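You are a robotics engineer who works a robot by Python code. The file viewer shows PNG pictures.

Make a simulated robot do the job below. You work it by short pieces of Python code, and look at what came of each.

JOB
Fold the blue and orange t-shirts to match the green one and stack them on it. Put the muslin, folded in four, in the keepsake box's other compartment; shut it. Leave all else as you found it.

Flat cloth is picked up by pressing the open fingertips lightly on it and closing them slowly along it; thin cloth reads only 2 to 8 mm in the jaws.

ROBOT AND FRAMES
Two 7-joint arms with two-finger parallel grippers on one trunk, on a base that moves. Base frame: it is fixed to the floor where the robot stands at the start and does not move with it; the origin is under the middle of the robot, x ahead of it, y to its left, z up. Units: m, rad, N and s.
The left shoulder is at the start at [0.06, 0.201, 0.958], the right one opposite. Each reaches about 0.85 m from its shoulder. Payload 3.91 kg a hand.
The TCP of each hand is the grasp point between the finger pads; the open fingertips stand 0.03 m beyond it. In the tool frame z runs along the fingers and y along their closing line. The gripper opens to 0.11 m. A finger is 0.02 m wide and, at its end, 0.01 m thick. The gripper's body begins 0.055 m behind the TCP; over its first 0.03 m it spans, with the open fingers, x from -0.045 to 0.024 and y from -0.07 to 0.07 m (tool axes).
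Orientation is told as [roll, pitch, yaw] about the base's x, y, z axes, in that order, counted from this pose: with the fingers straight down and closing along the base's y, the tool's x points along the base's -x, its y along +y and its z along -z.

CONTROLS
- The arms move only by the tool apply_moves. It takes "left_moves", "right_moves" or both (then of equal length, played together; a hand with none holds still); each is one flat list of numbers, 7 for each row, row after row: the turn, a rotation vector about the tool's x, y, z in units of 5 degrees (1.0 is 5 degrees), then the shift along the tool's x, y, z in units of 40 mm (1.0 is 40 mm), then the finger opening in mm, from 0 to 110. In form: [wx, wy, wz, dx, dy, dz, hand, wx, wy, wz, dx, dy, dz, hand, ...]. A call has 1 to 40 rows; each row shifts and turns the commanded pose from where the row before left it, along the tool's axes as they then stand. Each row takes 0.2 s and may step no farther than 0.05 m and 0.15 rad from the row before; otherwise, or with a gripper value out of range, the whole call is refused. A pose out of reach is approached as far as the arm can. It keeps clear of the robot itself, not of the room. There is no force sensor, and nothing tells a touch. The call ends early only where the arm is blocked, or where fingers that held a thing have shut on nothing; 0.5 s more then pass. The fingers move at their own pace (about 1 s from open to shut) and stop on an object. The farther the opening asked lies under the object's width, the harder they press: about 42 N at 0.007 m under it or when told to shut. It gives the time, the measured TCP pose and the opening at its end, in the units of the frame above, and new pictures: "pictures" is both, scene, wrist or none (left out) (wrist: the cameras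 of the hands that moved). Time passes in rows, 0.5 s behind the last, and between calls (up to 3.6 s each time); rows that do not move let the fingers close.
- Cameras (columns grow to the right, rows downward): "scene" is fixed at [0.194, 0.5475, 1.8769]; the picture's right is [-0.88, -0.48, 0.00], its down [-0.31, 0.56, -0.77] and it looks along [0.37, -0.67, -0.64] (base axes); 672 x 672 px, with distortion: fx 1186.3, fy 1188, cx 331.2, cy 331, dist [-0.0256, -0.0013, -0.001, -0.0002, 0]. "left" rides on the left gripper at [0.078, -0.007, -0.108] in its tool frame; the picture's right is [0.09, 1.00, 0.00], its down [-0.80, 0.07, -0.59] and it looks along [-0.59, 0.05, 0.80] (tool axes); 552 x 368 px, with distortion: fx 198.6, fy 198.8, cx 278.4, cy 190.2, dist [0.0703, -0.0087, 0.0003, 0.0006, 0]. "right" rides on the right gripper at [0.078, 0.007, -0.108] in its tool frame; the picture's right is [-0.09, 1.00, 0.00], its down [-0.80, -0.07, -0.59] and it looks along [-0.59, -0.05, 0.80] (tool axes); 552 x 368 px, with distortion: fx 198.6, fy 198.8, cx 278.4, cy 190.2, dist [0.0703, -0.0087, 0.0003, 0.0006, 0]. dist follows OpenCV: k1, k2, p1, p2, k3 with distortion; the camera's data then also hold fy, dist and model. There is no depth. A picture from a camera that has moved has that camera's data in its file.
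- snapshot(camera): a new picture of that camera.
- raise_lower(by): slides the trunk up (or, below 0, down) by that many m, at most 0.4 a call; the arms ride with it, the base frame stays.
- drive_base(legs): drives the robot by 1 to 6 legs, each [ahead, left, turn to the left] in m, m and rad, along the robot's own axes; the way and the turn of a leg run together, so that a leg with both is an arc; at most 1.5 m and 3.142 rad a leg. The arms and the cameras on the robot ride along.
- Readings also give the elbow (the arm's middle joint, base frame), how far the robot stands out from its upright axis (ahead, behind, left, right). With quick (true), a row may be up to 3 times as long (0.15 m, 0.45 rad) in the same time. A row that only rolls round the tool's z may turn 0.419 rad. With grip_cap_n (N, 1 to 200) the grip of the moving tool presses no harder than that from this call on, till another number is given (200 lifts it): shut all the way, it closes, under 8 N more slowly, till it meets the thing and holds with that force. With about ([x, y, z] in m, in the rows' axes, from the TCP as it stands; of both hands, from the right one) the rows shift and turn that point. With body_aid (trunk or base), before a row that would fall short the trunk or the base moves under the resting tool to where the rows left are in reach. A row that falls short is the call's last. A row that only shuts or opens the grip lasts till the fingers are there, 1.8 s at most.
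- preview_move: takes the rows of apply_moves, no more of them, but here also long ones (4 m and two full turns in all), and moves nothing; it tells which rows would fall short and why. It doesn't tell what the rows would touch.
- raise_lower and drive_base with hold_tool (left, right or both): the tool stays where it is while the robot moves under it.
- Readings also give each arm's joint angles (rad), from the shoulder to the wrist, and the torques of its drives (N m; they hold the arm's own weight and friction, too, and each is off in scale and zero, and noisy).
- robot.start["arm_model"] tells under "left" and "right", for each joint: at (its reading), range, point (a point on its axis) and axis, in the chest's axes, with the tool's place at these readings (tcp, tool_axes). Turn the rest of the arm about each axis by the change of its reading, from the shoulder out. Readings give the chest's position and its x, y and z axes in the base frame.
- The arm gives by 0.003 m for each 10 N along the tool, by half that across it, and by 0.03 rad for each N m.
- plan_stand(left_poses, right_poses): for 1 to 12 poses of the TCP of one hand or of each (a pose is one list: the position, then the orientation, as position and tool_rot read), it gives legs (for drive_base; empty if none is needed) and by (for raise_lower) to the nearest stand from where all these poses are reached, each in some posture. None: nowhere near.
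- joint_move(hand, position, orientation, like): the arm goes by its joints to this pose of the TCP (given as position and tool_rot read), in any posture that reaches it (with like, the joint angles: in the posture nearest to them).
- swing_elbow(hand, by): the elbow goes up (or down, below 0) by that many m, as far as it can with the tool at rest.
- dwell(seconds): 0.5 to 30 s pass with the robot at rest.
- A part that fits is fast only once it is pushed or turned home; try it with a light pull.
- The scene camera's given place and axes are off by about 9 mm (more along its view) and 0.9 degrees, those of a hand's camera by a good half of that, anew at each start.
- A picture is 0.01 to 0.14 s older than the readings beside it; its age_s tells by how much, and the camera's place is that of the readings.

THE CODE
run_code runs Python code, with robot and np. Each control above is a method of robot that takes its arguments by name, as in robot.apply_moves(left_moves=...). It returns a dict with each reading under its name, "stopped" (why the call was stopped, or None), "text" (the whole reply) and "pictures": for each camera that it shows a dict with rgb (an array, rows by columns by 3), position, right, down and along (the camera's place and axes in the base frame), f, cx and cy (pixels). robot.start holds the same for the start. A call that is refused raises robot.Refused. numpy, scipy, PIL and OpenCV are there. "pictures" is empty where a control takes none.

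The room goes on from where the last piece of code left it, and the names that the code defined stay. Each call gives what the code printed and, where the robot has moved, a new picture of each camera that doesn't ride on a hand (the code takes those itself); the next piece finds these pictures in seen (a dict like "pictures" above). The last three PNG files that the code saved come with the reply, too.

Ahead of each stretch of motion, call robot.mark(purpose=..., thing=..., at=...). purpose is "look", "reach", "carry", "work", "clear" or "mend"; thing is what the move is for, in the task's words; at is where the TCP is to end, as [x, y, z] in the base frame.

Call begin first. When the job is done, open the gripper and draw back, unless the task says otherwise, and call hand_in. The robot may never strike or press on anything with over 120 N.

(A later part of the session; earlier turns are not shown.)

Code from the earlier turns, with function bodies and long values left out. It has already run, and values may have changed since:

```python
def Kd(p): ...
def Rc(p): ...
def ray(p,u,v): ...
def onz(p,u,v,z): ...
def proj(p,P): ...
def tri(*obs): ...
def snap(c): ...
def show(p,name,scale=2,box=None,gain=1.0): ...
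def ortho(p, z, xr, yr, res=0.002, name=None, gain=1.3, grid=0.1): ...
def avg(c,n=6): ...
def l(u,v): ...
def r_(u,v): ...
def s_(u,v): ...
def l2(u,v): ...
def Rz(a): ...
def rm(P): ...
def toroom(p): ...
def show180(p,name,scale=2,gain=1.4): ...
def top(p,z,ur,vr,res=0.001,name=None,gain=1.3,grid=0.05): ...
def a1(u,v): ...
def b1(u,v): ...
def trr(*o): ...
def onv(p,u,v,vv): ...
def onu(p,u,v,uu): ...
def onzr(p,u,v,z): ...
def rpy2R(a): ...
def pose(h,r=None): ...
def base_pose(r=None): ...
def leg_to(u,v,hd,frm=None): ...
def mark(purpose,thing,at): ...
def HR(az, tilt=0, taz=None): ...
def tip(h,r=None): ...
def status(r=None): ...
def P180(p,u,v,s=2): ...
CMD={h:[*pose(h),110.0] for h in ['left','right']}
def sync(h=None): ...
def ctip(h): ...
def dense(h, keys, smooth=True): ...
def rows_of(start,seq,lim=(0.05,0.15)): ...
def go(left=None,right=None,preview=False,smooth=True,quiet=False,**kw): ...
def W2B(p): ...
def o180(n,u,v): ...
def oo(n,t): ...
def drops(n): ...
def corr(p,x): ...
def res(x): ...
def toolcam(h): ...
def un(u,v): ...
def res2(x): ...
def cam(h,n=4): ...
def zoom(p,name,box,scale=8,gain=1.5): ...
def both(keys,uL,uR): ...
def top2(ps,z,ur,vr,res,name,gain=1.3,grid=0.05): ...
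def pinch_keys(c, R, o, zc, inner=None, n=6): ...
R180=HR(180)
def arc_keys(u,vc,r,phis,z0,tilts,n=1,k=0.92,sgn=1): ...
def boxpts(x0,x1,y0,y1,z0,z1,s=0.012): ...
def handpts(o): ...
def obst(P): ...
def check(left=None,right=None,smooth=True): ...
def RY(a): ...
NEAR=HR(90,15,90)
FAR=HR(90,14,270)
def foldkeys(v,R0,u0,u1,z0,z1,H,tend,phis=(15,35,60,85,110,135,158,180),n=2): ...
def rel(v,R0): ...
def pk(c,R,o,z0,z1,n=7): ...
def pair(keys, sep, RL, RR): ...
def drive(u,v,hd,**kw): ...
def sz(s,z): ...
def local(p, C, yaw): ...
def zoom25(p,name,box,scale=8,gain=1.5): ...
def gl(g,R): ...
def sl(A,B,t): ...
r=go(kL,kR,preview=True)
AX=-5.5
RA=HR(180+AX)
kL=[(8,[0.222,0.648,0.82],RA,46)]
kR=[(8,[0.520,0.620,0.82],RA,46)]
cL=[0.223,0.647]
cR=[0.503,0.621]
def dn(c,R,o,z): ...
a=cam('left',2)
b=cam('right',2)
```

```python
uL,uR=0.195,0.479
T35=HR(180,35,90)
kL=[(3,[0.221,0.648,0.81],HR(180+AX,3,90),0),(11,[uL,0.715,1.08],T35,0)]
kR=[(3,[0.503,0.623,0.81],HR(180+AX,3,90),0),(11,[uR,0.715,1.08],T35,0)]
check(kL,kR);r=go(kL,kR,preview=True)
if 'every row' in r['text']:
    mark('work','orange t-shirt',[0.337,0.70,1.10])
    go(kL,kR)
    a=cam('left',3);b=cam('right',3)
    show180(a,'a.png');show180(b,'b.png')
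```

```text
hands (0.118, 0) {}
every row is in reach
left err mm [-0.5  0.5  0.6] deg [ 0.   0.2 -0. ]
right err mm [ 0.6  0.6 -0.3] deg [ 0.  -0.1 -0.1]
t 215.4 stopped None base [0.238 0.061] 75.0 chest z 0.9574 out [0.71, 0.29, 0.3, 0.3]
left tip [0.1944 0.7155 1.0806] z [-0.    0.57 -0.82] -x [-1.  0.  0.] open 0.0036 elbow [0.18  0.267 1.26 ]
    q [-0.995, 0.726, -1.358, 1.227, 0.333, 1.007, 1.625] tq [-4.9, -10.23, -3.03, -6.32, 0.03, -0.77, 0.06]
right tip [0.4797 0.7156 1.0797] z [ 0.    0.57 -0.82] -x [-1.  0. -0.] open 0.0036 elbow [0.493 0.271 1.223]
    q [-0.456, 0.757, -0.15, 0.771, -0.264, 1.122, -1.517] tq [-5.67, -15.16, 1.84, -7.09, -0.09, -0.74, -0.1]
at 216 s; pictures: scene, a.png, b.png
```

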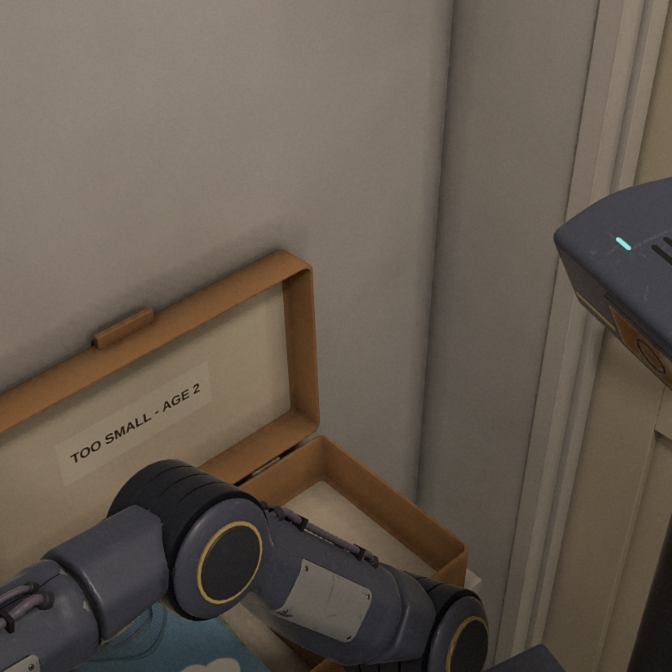

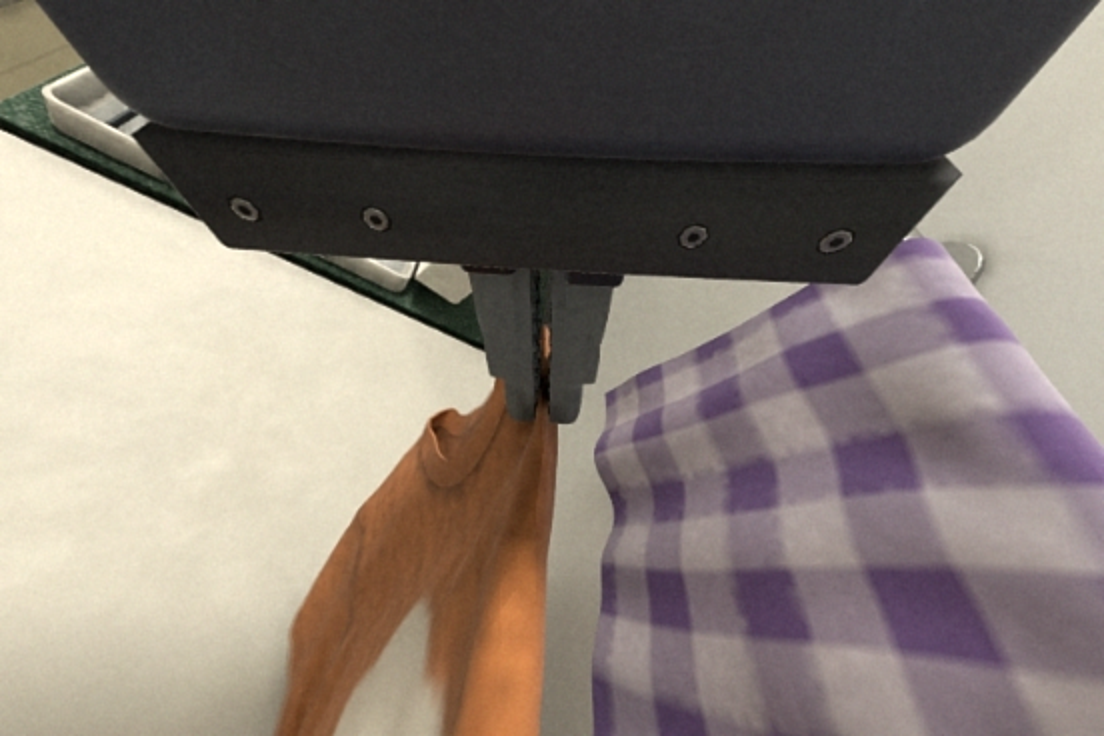

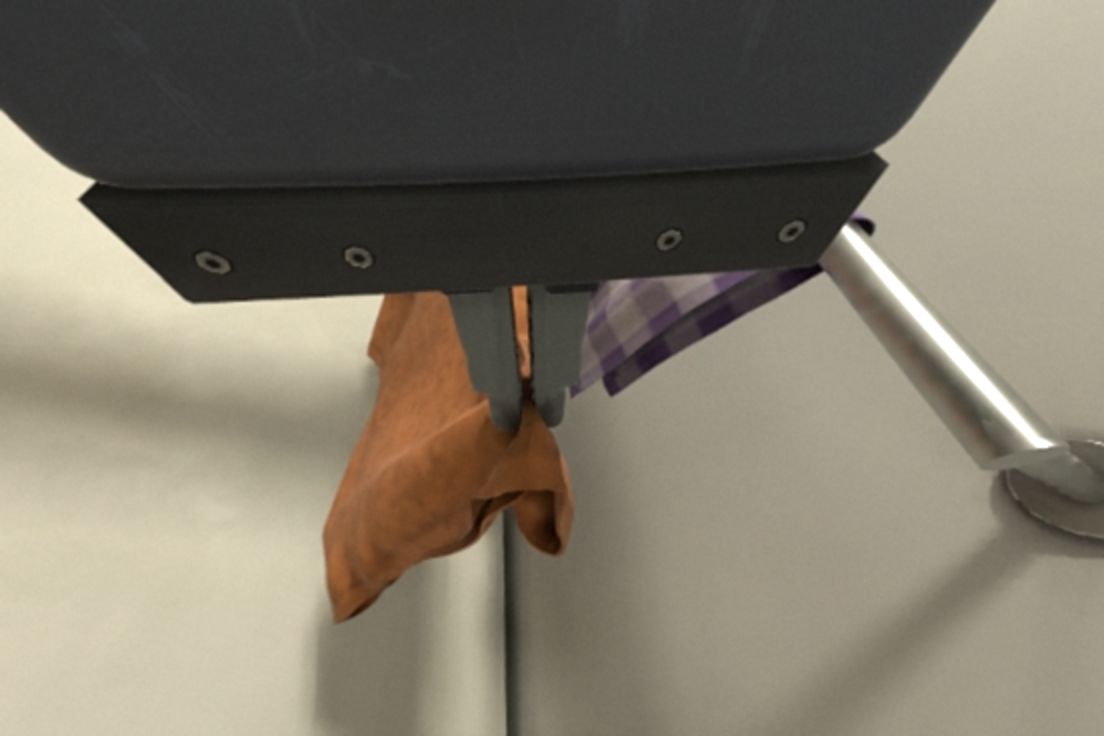

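```python
k=[(2,0.705,1.043,HR(180,33,90),0),(3,0.635,0.995,HR(180,30,90),0),(6,0.512,0.882,HR(180,25,90),0),(5,0.422,0.794,HR(180,24,90),0),(2,0.405,0.776,HR(180,24,90),0)]
kL,kR=both(k,uL,uR)
check(kL,kR);r=go(kL,kR,preview=True)
if 'every row' in r['text']:
    mark('work','orange t-shirt',[0.337,0.393,0.80])
    go(kL,kR)
    a=cam('left',2);b=cam('right',2)
    show180(a,'a.png');show180(b,'b.png')
```

```text
hands (0.12, 0) {}
every row is in reach
left err mm [-0.5  0.4  0.3] deg [ 0.1  0.3 -0.1]
right err mm [ 0.8 -1.2 -0.3] deg [ 0.  -0.  -0.2]
t 221.3 stopped None base [0.238 0.061] 75.0 chest z 0.9581 out [0.42, 0.29, 0.29, 0.3]
left tip [0.1944 0.4054 0.7763] z [-0.    0.41 -0.91] -x [-1.  0.  0.] open 0.0036 elbow [0.192 0.168 1.27 ]
    q [-1.438, 0.744, -1.044, 2.543, 0.567, 0.049, 1.773] tq [-2.13, -7.62, -1.95, -2.59, 0.03, -0.32, 0.01]
right tip [0.4799 0.4038 0.7757] z [ 0.    0.41 -0.91] -x [-1.  0.  0.] open 0.0036 elbow [0.478 0.179 1.276]
    q [-0.761, 0.496, -0.661, 2.374, -0.658, 0.002, -1.033] tq [-3.08, -7.12, 0.83, -3.22, -0.11, -0.27, -0.12]
at 221 s; pictures: scene, a.png, b.png
```

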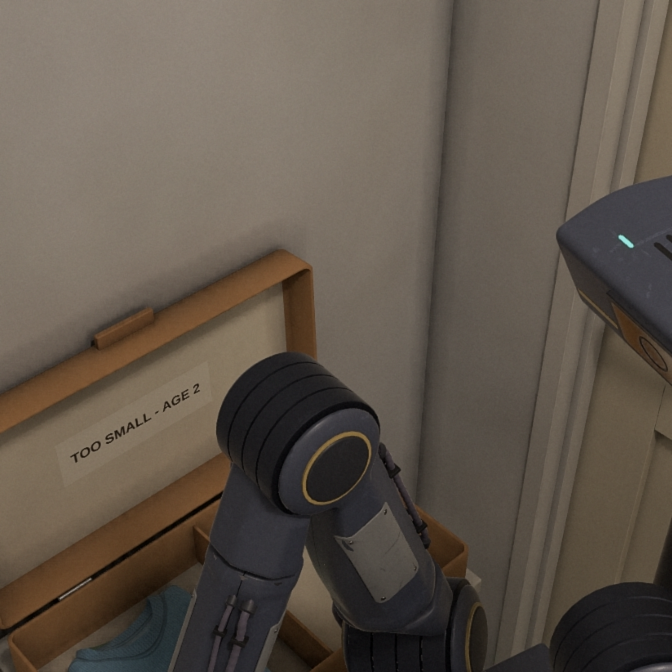

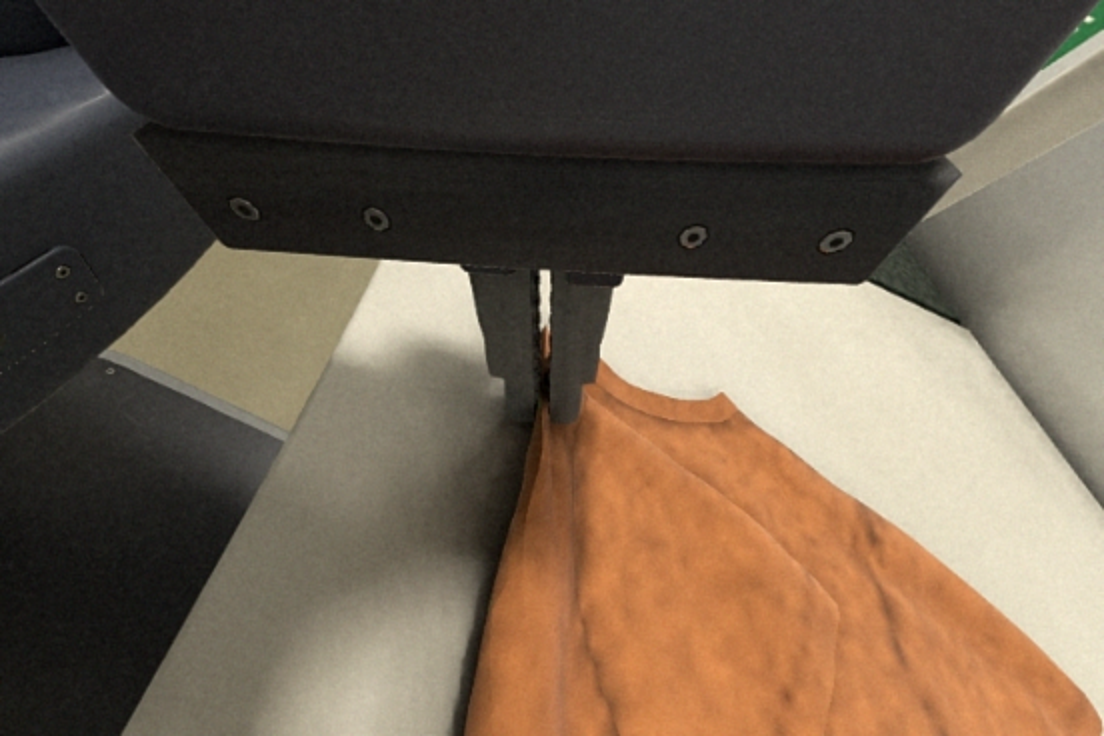

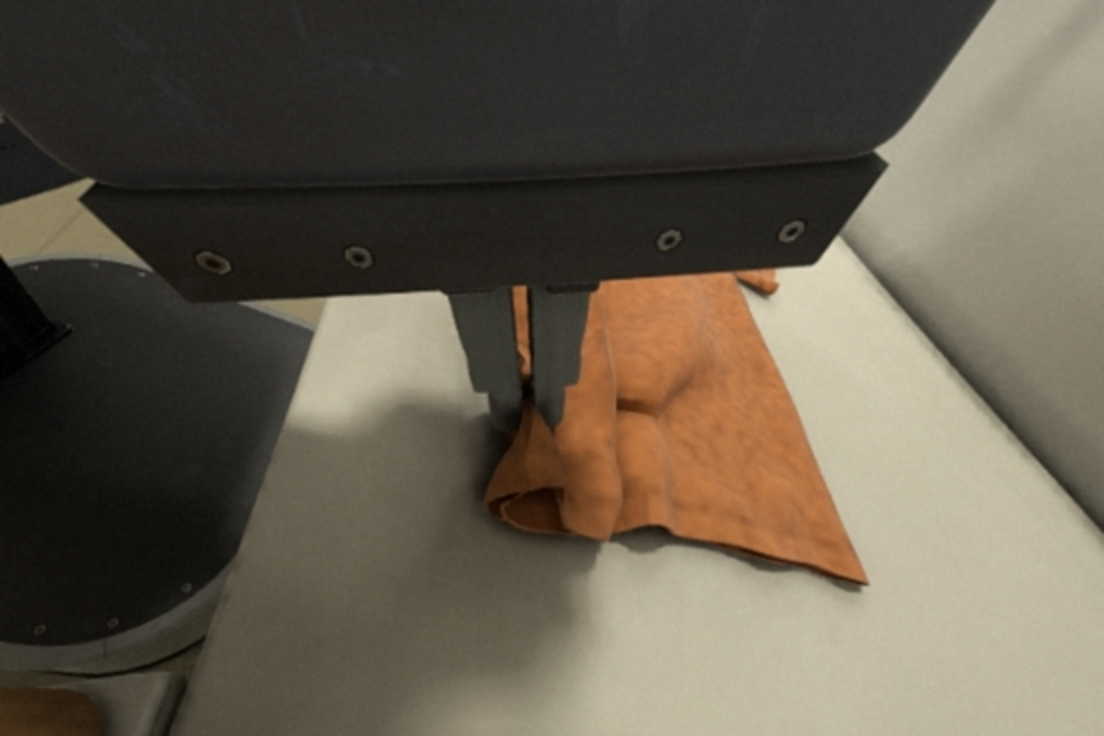

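```python
mark('clear','orange t-shirt',[0.36,0.55,0.99])
kL=[(3,[uL,0.403,0.777],None,38),(3,[uL,0.402,0.83],HR(180,18,90),46),(7,[0.25,0.58,0.96],HR(180),70)]
kR=[(3,[uR,0.403,0.777],None,38),(3,[uR,0.402,0.83],HR(180,18,90),46),(7,[0.51,0.53,0.96],HR(180),80)]
check(kL,kR);go(kL,kR)
a=cam('left');b=cam('right')
top2([a,b],0.766,(0.1,0.62),(0.3,0.78),0.0007,'a.png')
show180(b,'b.png')
```

```text
hands (0.101, 12) {}
left err mm [-0.7  0.4 -0.6] deg [-0.   0.4  0.3]
right err mm [ 1.2 -0.6  0.2] deg [-0.1  0.1 -0.1]
t 226.0 stopped None base [0.238 0.061] 75.0 chest z 0.958 out [0.58, 0.29, 0.3, 0.3]
left tip [0.2491 0.5804 0.9594] z [-0.01 -0.   -1.  ] -x [-1.   -0.    0.01] open 0.0696 elbow [0.208 0.272 1.246]
    q [-0.991, 0.819, -1.21, 1.358, 0.401, 1.407, 1.714] tq [-4.99, -12.38, -3.32, -5.52, 0.08, -0.09, -0.01]
right tip [0.5111 0.5294 0.9602] z [-0. -0. -1.] -x [-1.  0.  0.] open 0.0797 elbow [0.517 0.221 1.252]
    q [-0.443, 0.572, -0.237, 1.278, -0.215, 1.393, -1.55] tq [-5.39, -11.57, 2.09, -6.11, -0.19, 0.02, -0.08]
at 226 s; pictures: scene, a.png, b.png
```

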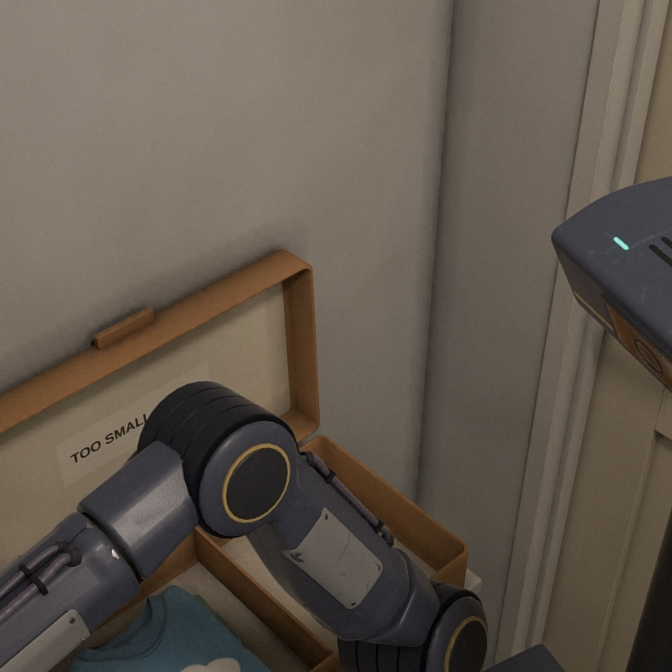

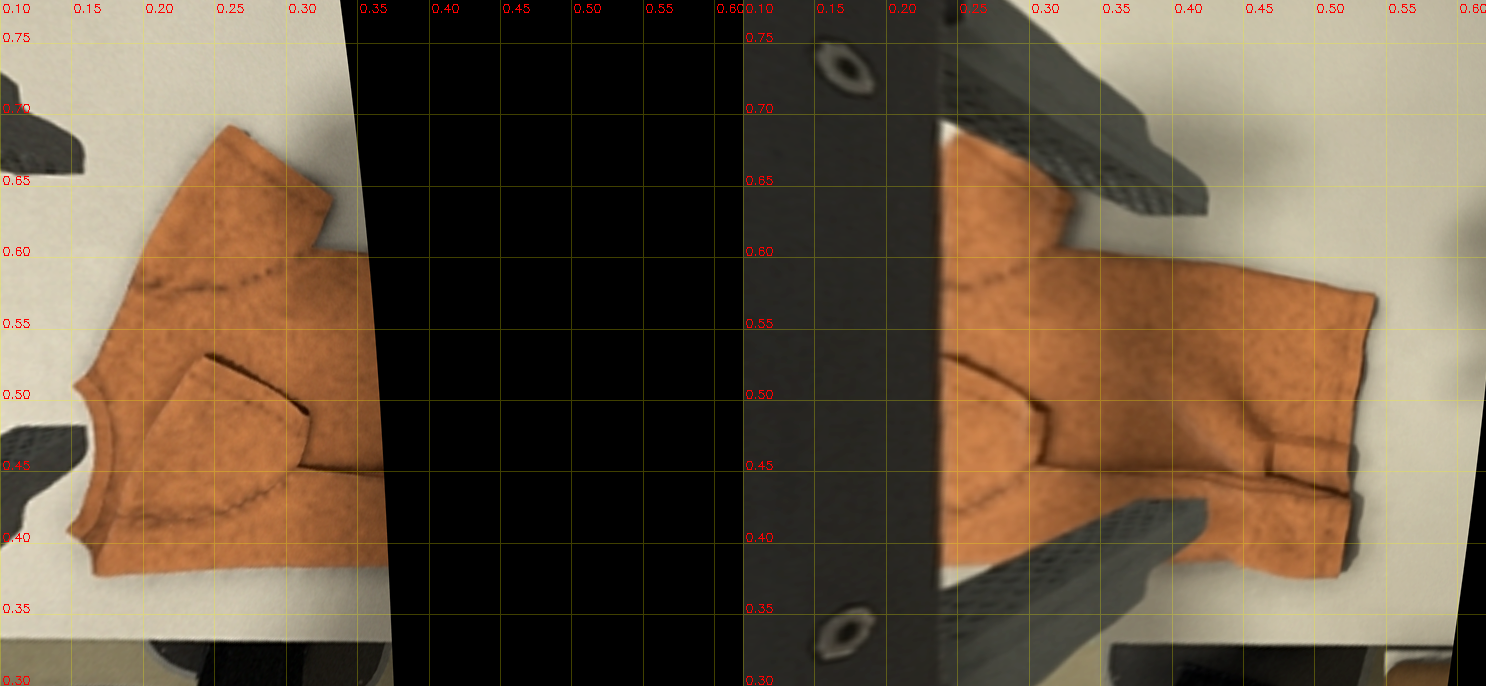

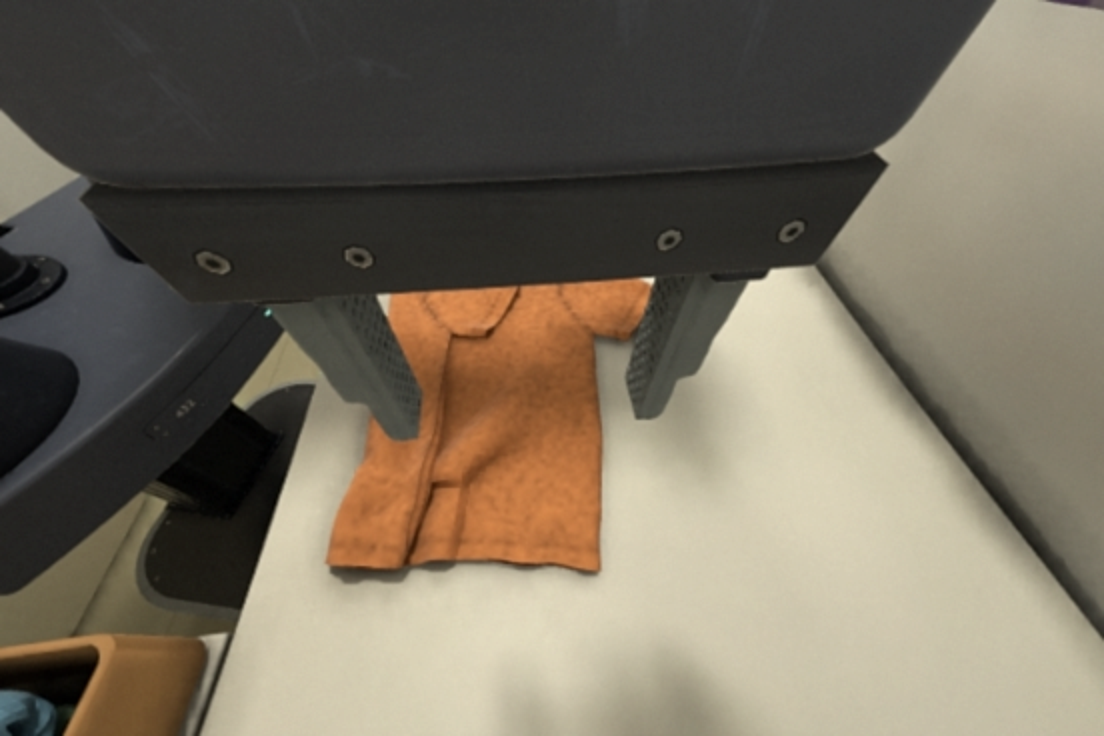

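```python
cL=[0.272,0.662];cR=[0.524,0.559];RH=HR(172)
mark('reach','orange t-shirt',[0.40,0.61,0.79])
def dn2(c,R,o,z,n0=6): return [(n0,[*c,0.785],R,o),(3,[*c,z],R,o),(1,[*c,z],R,o),(6,[*c,z],R,6),(1,None,None,0),(2,None,None,0)]
go(dn2(cL,R180,36,0.7592,7),dn2(cR,RH,34,0.7592,7))
a=cam('left',3);b=cam('right',3)
show180(a,'a.png');show180(b,'b.png')
top2([a,b],0.766,(0.1,0.62),(0.3,0.78),0.0007,'c.png',1.5)
```

```text
left err mm [-0.8  1.3  3.1] deg [ 0.4  0.1 -0.2]
right err mm [ 0.8 -0.   3. ] deg [-0.1  0.2 -0. ]
t 232.3 stopped None base [0.238 0.061] 75.0 chest z 0.9579 out [0.65, 0.29, 0.3, 0.29]
left tip [0.2711 0.6635 0.7623] z [-0.    0.01 -1.  ] -x [-1.  0.  0.] open 0.0023 elbow [0.254 0.382 1.14 ]
    q [-0.63, 1.189, -0.974, 1.223, 0.599, 1.093, 1.628] tq [-5.24, -15.33, -2.37, -3.39, 0.09, -0.1, 0.05]
right tip [0.5247 0.5589 0.7622] z [-0. -0. -1.] -x [-0.99  0.14  0.  ] open 0.003 elbow [0.516 0.308 1.185]
    q [-0.3, 0.887, -0.271, 1.395, -0.169, 0.929, -1.47] tq [-4.51, -11.6, 0.9, -3.0, -0.19, -0.12, -0.07]
at 232 s; pictures: scene, a.png, b.png, c.png
```

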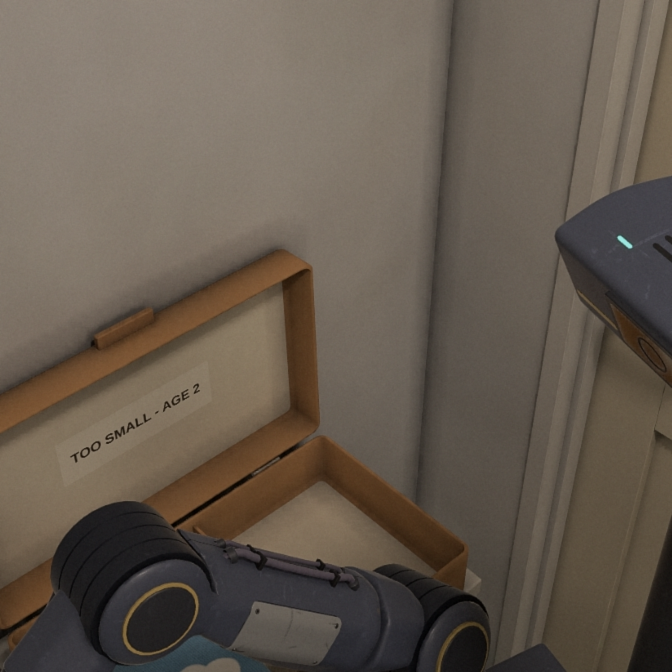

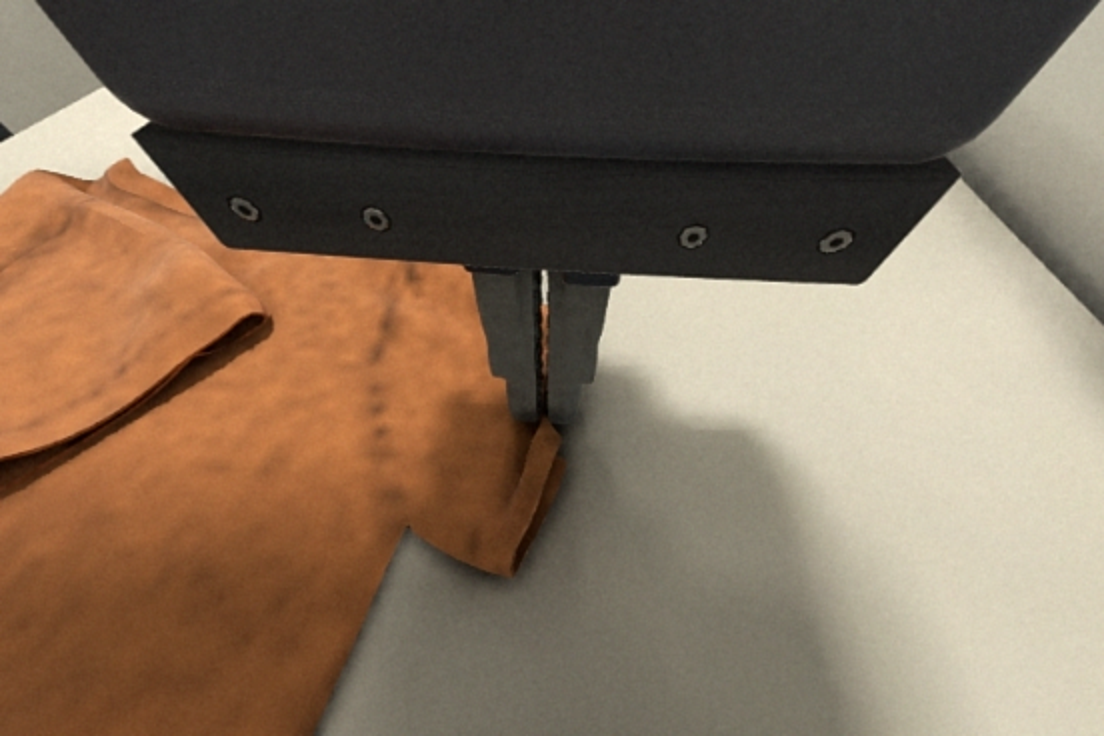

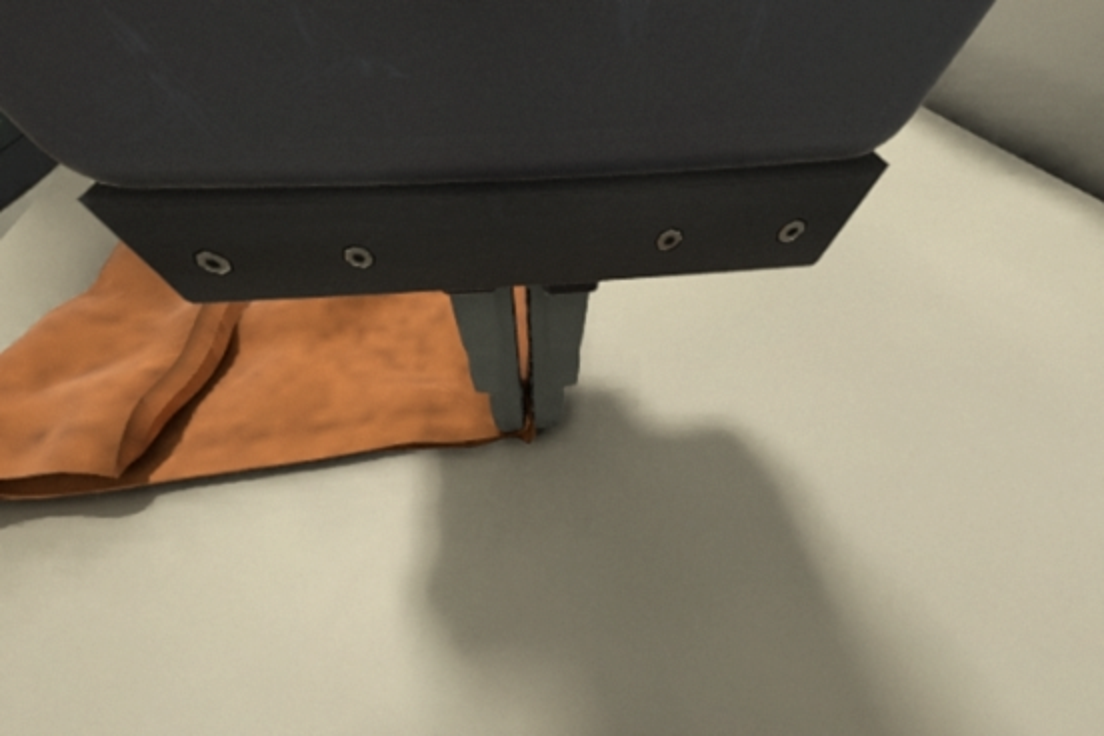

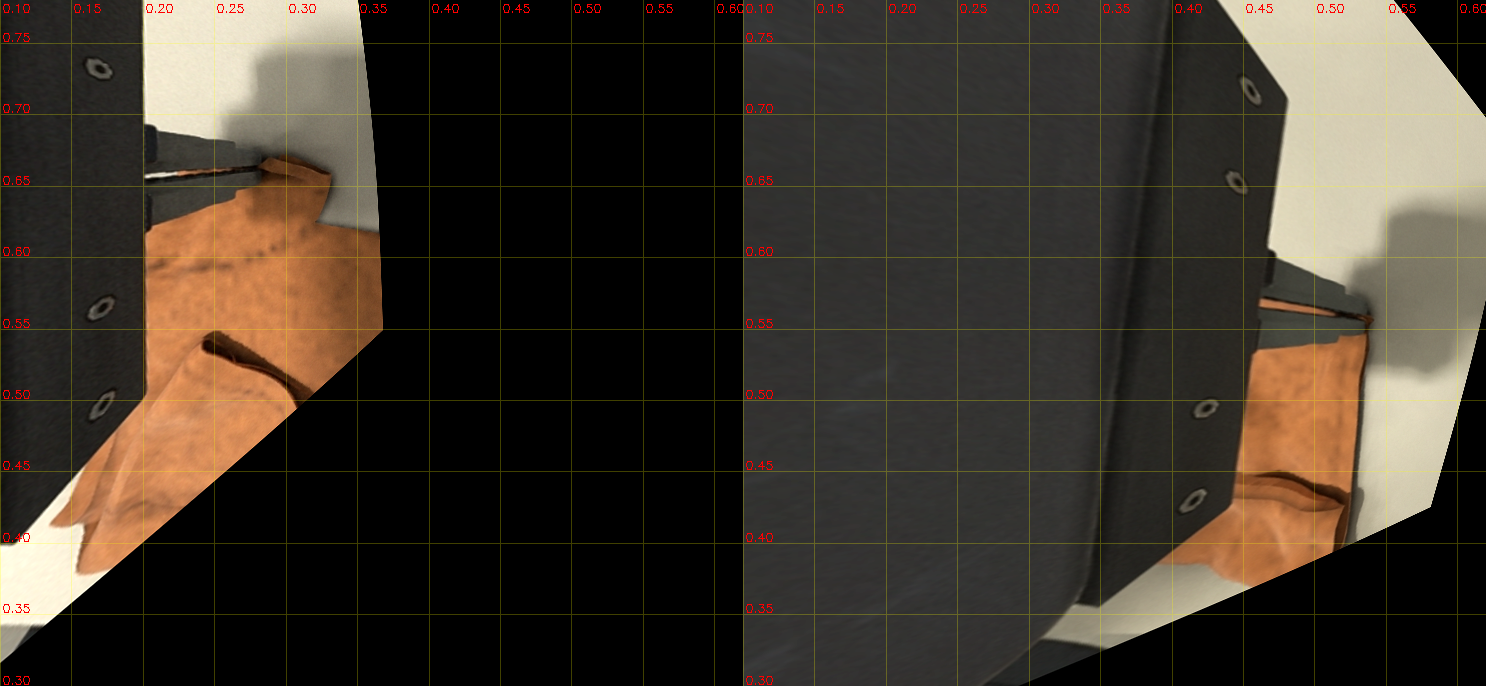

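```python
mark('work','orange t-shirt',[0.40,0.47,0.80])
phs=[12,30,50,70,90,110,130,150,168,180]
kL=[(1 if i<8 else 2,[0.272,0.556+0.105*np.cos(np.radians(f)),0.765+0.021*f/180+0.088*np.sin(np.radians(f))],HR(180,27*f/180,90),0) for i,f in enumerate(phs)]
tl=[5,11,18,25,32,39,45,49,52,52]
kR=[(1 if i<8 else 2,[0.524-0.004*f/180,0.533+0.025*np.cos(np.radians(f)),0.766+0.019*f/180+0.021*np.sin(np.radians(f))],HR(172+6*f/180,t,88),0) for i,(f,t) in enumerate(zip(phs,tl))]
check(kL,kR);r=go(kL,kR,preview=True)
if 'every row' in r['text']:
    go(kL,kR)
    a=cam('left',3);b=cam('right',3)
    show180(a,'a.png');show180(b,'b.png')
    top2([a,b],0.770,(0.1,0.62),(0.3,0.65),0.0007,'c.png',1.5)
```

```text
hands (0.068, 11) {('right', 'boxF'): (0.032, 11), ('right', 'boxL'): (0.032, 11), ('right', 'table(body)'): (0.033, 11)}
every row is in reach
left err mm [-1.2  0.7 -0.3] deg [-0.1  0.1  0.1]
right err mm [ 1.  -0.3 -0.2] deg [0.  0.1 0.1]
t 235.1 stopped None base [0.238 0.061] 75.0 chest z 0.9581 out [0.51, 0.29, 0.29, 0.3]
left tip [0.2707 0.4517 0.7856] z [-0.    0.45 -0.89] -x [-1. -0.  0.] open 0.0023 elbow [0.255 0.143 1.234]
    q [-1.489, 0.963, -1.058, 2.278, 0.7, 0.236, 1.798] tq [-2.05, -10.72, -2.94, -3.04, 0.08, -0.57, 0.01]
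right tip [0.521  0.5077 0.7848] z [ 0.02  0.79 -0.62] -x [-1.    0.03  0.  ] open 0.0029 elbow [0.496 0.255 1.235]
    q [-0.473, 0.702, -0.565, 2.307, -0.267, -0.695, -1.492] tq [-4.51, -9.95, 0.67, -2.25, -0.1, -0.89, -0.06]
at 235 s; pictures: scene, a.png, b.png, c.png
```

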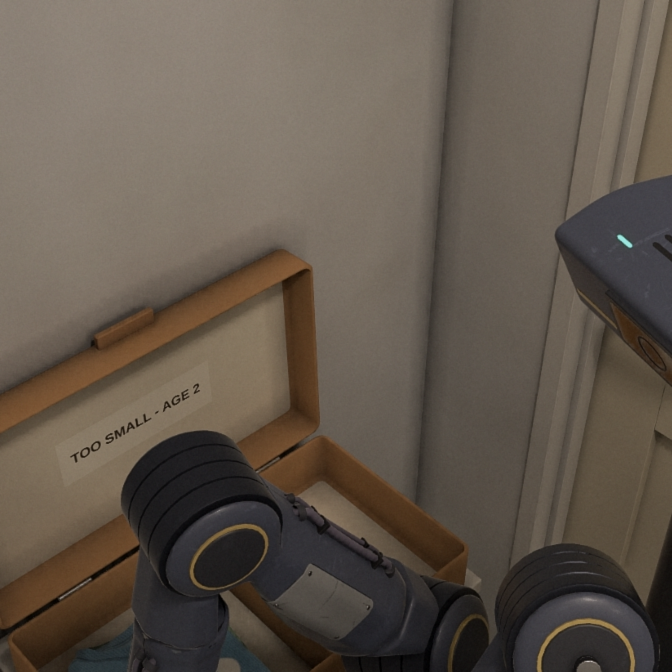

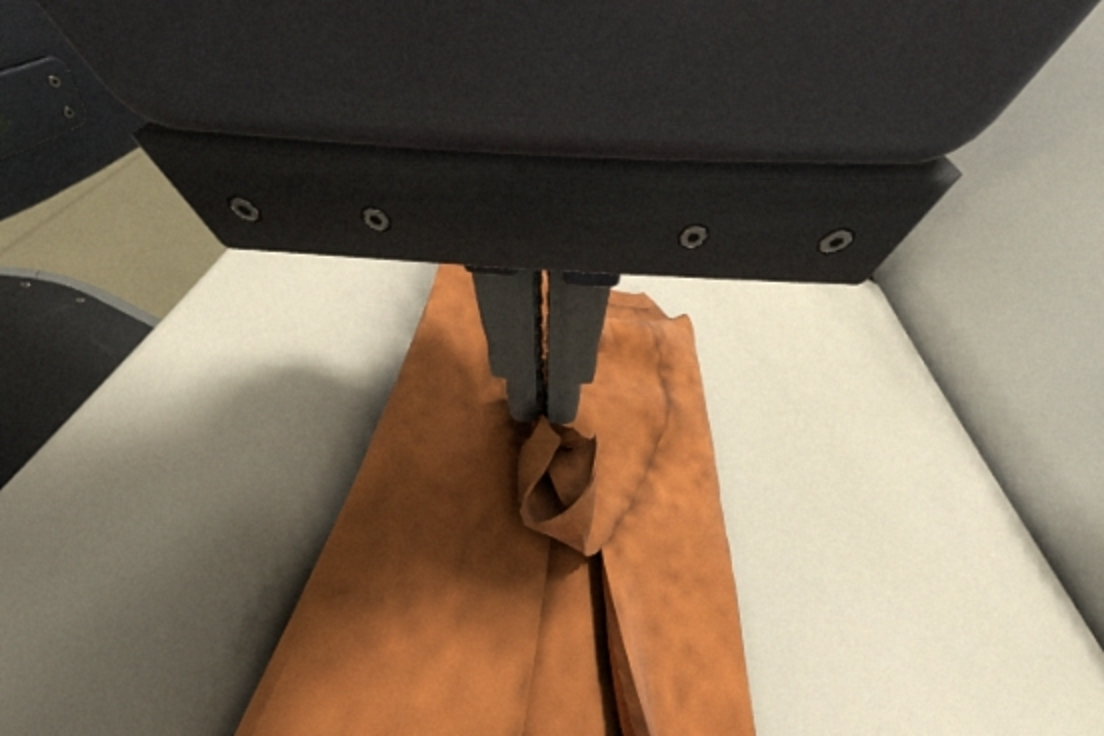

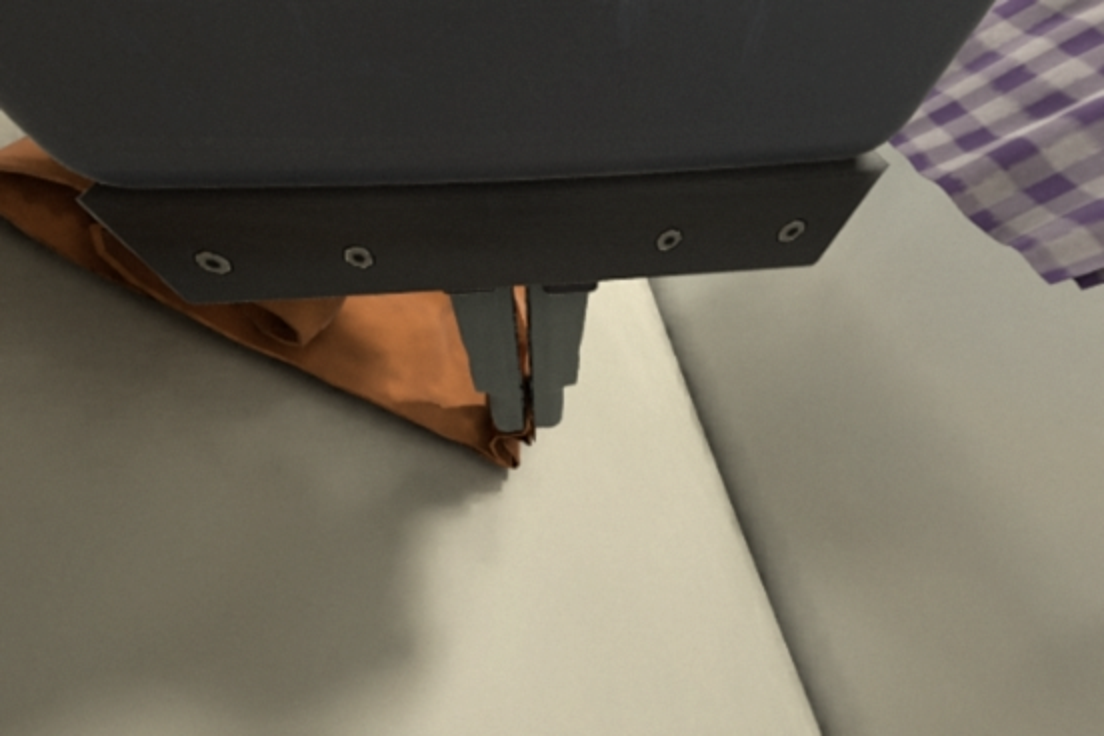

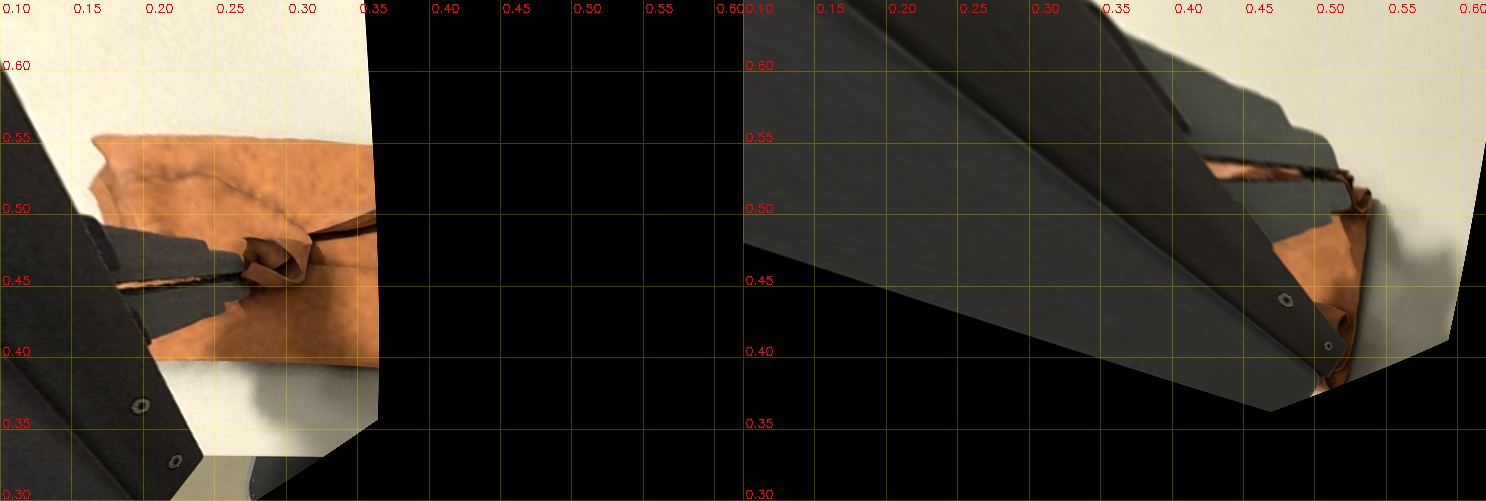

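```python
mark('clear','orange t-shirt',[0.42,0.46,0.98])
Rr=CMD['right'][1]
kL=[(3,[0.272,0.451,0.789],None,26),(3,[0.272,0.436,0.812],HR(180,22,90),30),(7,[0.31,0.49,0.95],HR(180),70)]
kR=[(3,[0.520,0.508,0.787],Rr,17),(3,[0.519,0.478,0.804],HR(178,44,88),20),(7,[0.53,0.45,0.95],HR(180),70)]
check(kL,kR);go(kL,kR)
a=cam('left');b=cam('right')
top2([a,b],0.770,(0.1,0.62),(0.3,0.62),0.0007,'a.png',1.4)
zoom(a,'b.png',(300,280,800,736),4,1.5);zoom(b,'c.png',(300,280,800,700),4,1.5)
```

```text
hands (0.064, 12) {('right', 'boxF'): (0.032, 0), ('right', 'boxL'): (0.032, 0), ('right', 'table(body)'): (0.033, 0)}
left err mm [-0.   0.8 -0.5] deg [ 0.1 -0.1 -0. ]
right err mm [ 1.4  0.2 -0.6] deg [ 0.1 -0.1  0.1]
t 239.8 stopped None base [0.238 0.061] 75.0 chest z 0.9574 out [0.51, 0.29, 0.29, 0.3]
left tip [0.31   0.4909 0.9495] z [ 0.  0. -1.] -x [-1.  0. -0.] open 0.0696 elbow [0.21  0.202 1.26 ]
    q [-1.285, 0.792, -1.211, 1.564, 0.398, 1.326, 1.902] tq [-3.93, -10.82, -2.91, -5.4, 0.09, -0.05, 0.04]
right tip [0.5315 0.4503 0.9494] z [ 0.  0. -1.] -x [-1. -0. -0.] open 0.0701 elbow [0.517 0.15  1.278]
    q [-0.616, 0.367, -0.478, 1.607, -0.192, 1.267, -1.614] tq [-3.81, -7.66, 1.57, -5.39, -0.12, -0.13, 0.0]
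at 240 s; pictures: scene, a.png, b.png, c.png
```

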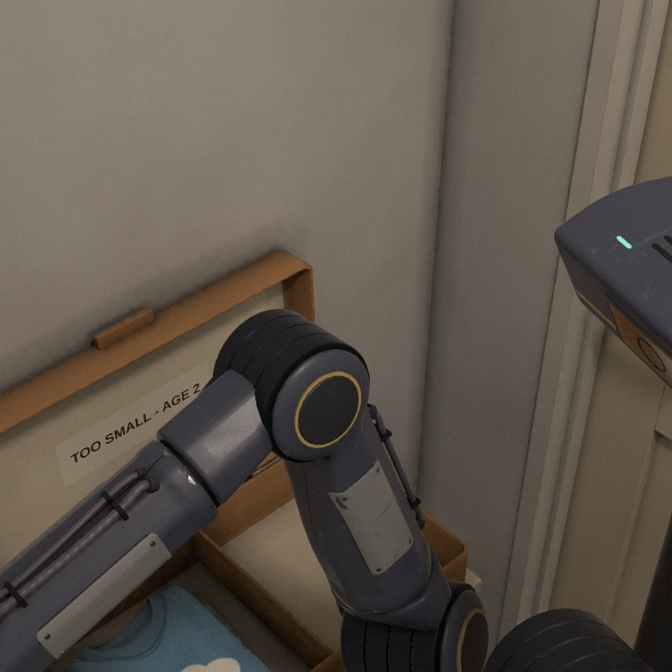

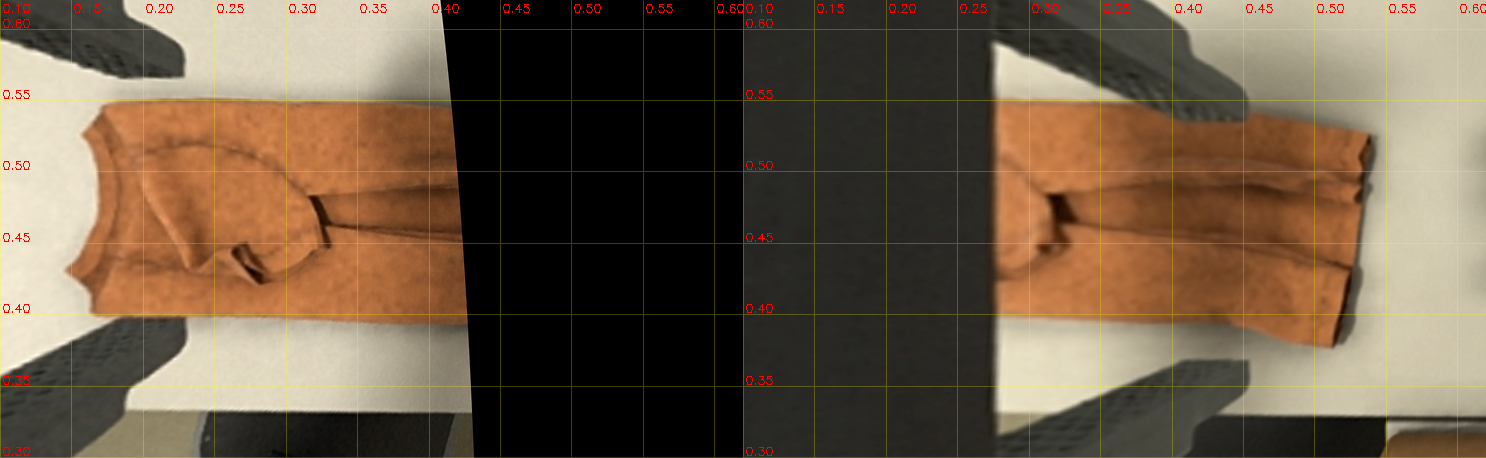

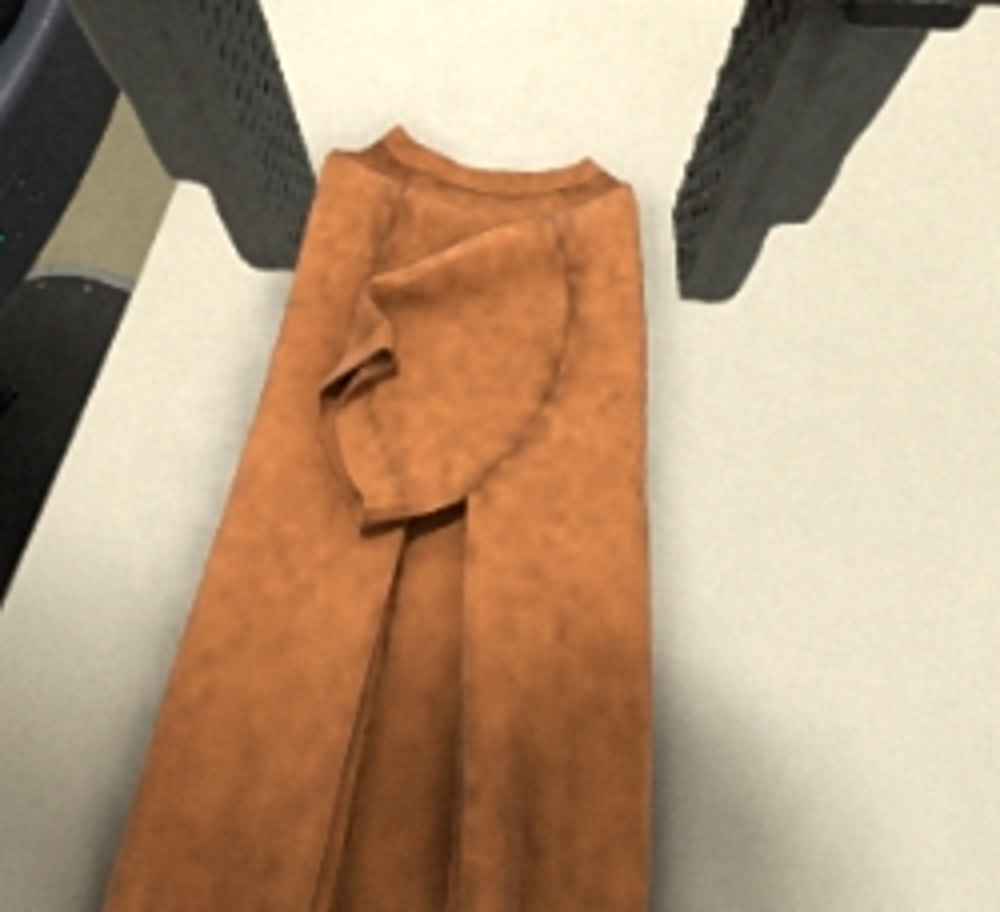

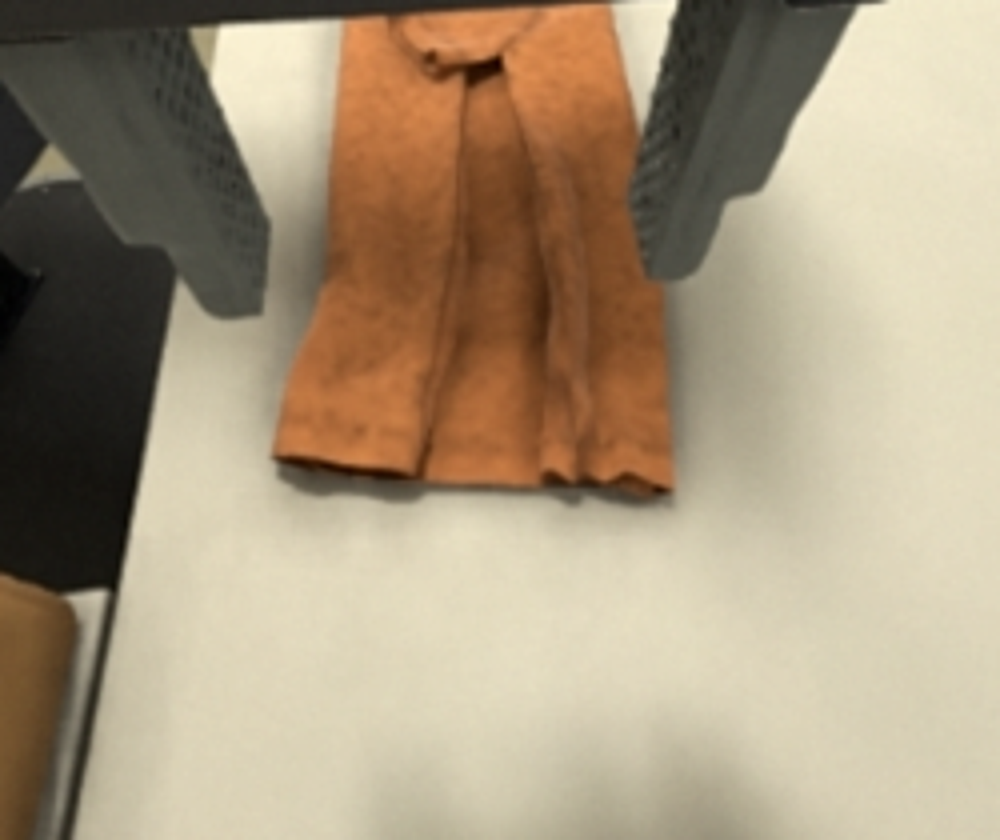

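```python
Y6=Rz(np.radians(-7));N6=Y6@NEAR;F6=Y6@FAR
cN=[0.494,0.399];cF=[0.511,0.511]
kR=[(11,[0.497,0.388,0.84],N6,36),(4,[*cN,0.79],N6,36),(3,[*cN,0.7636],N6,36)]
kL=[(7,[0.36,0.545,0.90],HR(122,10,270),36),(5,[0.495,0.52,0.83],F6,36),(3,[*cF,0.79],F6,36),(3,[*cF,0.7632],F6,36)]
check(kL,kR);r=go(kL,kR,preview=True)
```

```text
hands (0.031, 14) {('right', 'boxF'): (0.033, 17), ('right', 'boxL'): (0.033, 17)}
Traceback (most recent call last):
  File "code80", line 6, in <module>
    check(kL,kR);r=go(kL,kR,preview=True)
                   ~~^^^^^^^^^^^^^^^^^^^^
  File "code11", line 31, in go
    args={h+'_moves':rows_of(CMD[h],s,lim) for h,s in seqs.items()}
                     ~~~~~~~^^^^^^^^^^^^^^
  File "code11", line 22, in rows_of
    assert np.linalg.norm(d)<=lim[0]+1e-9 and (np.linalg.norm(w)<=lim[1]+1e-9 or (np.linalg.norm(w[:2])<1e-4 and abs(w[2])<0.41 and np.linalg.norm(d)<1e-6)),('step',len(out)//7,np.linalg.norm(d),np.linalg.norm(w))
           ^^^^^^^^^^^^^^^^^^^^^^^^^^^^^^^^^^^^^^^^^^^^^^^^^^^^^^^^^^^^^^^^^^^^^^^^^^^^^^^^^^^^^^^^^^^^^^^^^^^^^^^^^^^^^^^^^^^^^^^^^^^^^^^^^^^^^^^^^^^^^^^^^
AssertionError: ('step', 0, np.float64(0.015050411860576941), np.float64(0.15527791481802541))
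at 240 s; pictures: none, as the robot has not moved
```

```python
kR=[(12,[0.497,0.388,0.84],N6,36),(4,[*cN,0.79],N6,36),(3,[*cN,0.7636],N6,36)]
kL=[(7,[0.36,0.545,0.90],HR(124,10,270),36),(6,[0.495,0.52,0.83],F6,36),(3,[*cF,0.79],F6,36),(3,[*cF,0.7632],F6,36)]
check(kL,kR);r=go(kL,kR,preview=True)
if 'every row' in r['text']:
    mark('reach','orange t-shirt',[0.503,0.455,0.79])
    go(kL,kR)
    a=cam('left',2);b=cam('right',2)
    show180(a,'a.png');show180(b,'b.png')
```

```text
hands (0.031, 15) {('right', 'boxF'): (0.033, 18), ('right', 'boxL'): (0.033, 18)}
every row is in reach
left err mm [-0.6  1.3  2.2] deg [ 0.1 -0.  -0. ]
right err mm [1.4 0.5 2.4] deg [ 0.2  0.3 -0.1]
t 244.1 stopped None base [0.238 0.061] 75.0 chest z 0.9583 out [0.62, 0.29, 0.3, 0.3]
left tip [0.5104 0.5123 0.7654] z [-0.03 -0.24 -0.97] -x [ 0.12  0.96 -0.24] open 0.0355 elbow [0.31  0.356 1.095]
    q [-0.754, 1.384, -0.503, 0.763, 0.363, 1.436, 0.616] tq [-5.64, -18.16, -0.64, -3.38, 0.13, 0.1, -0.01]
right tip [0.4953 0.3996 0.766 ] z [ 0.03  0.26 -0.97] -x [0.12 0.96 0.26] open 0.0361 elbow [0.477 0.194 1.27 ]
    q [-0.723, 0.538, -0.656, 2.269, -0.094, 0.213, 0.075] tq [-2.54, -4.67, 0.94, -1.28, -0.02, 0.24, -0.1]
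at 244 s; pictures: scene, a.png, b.png
```

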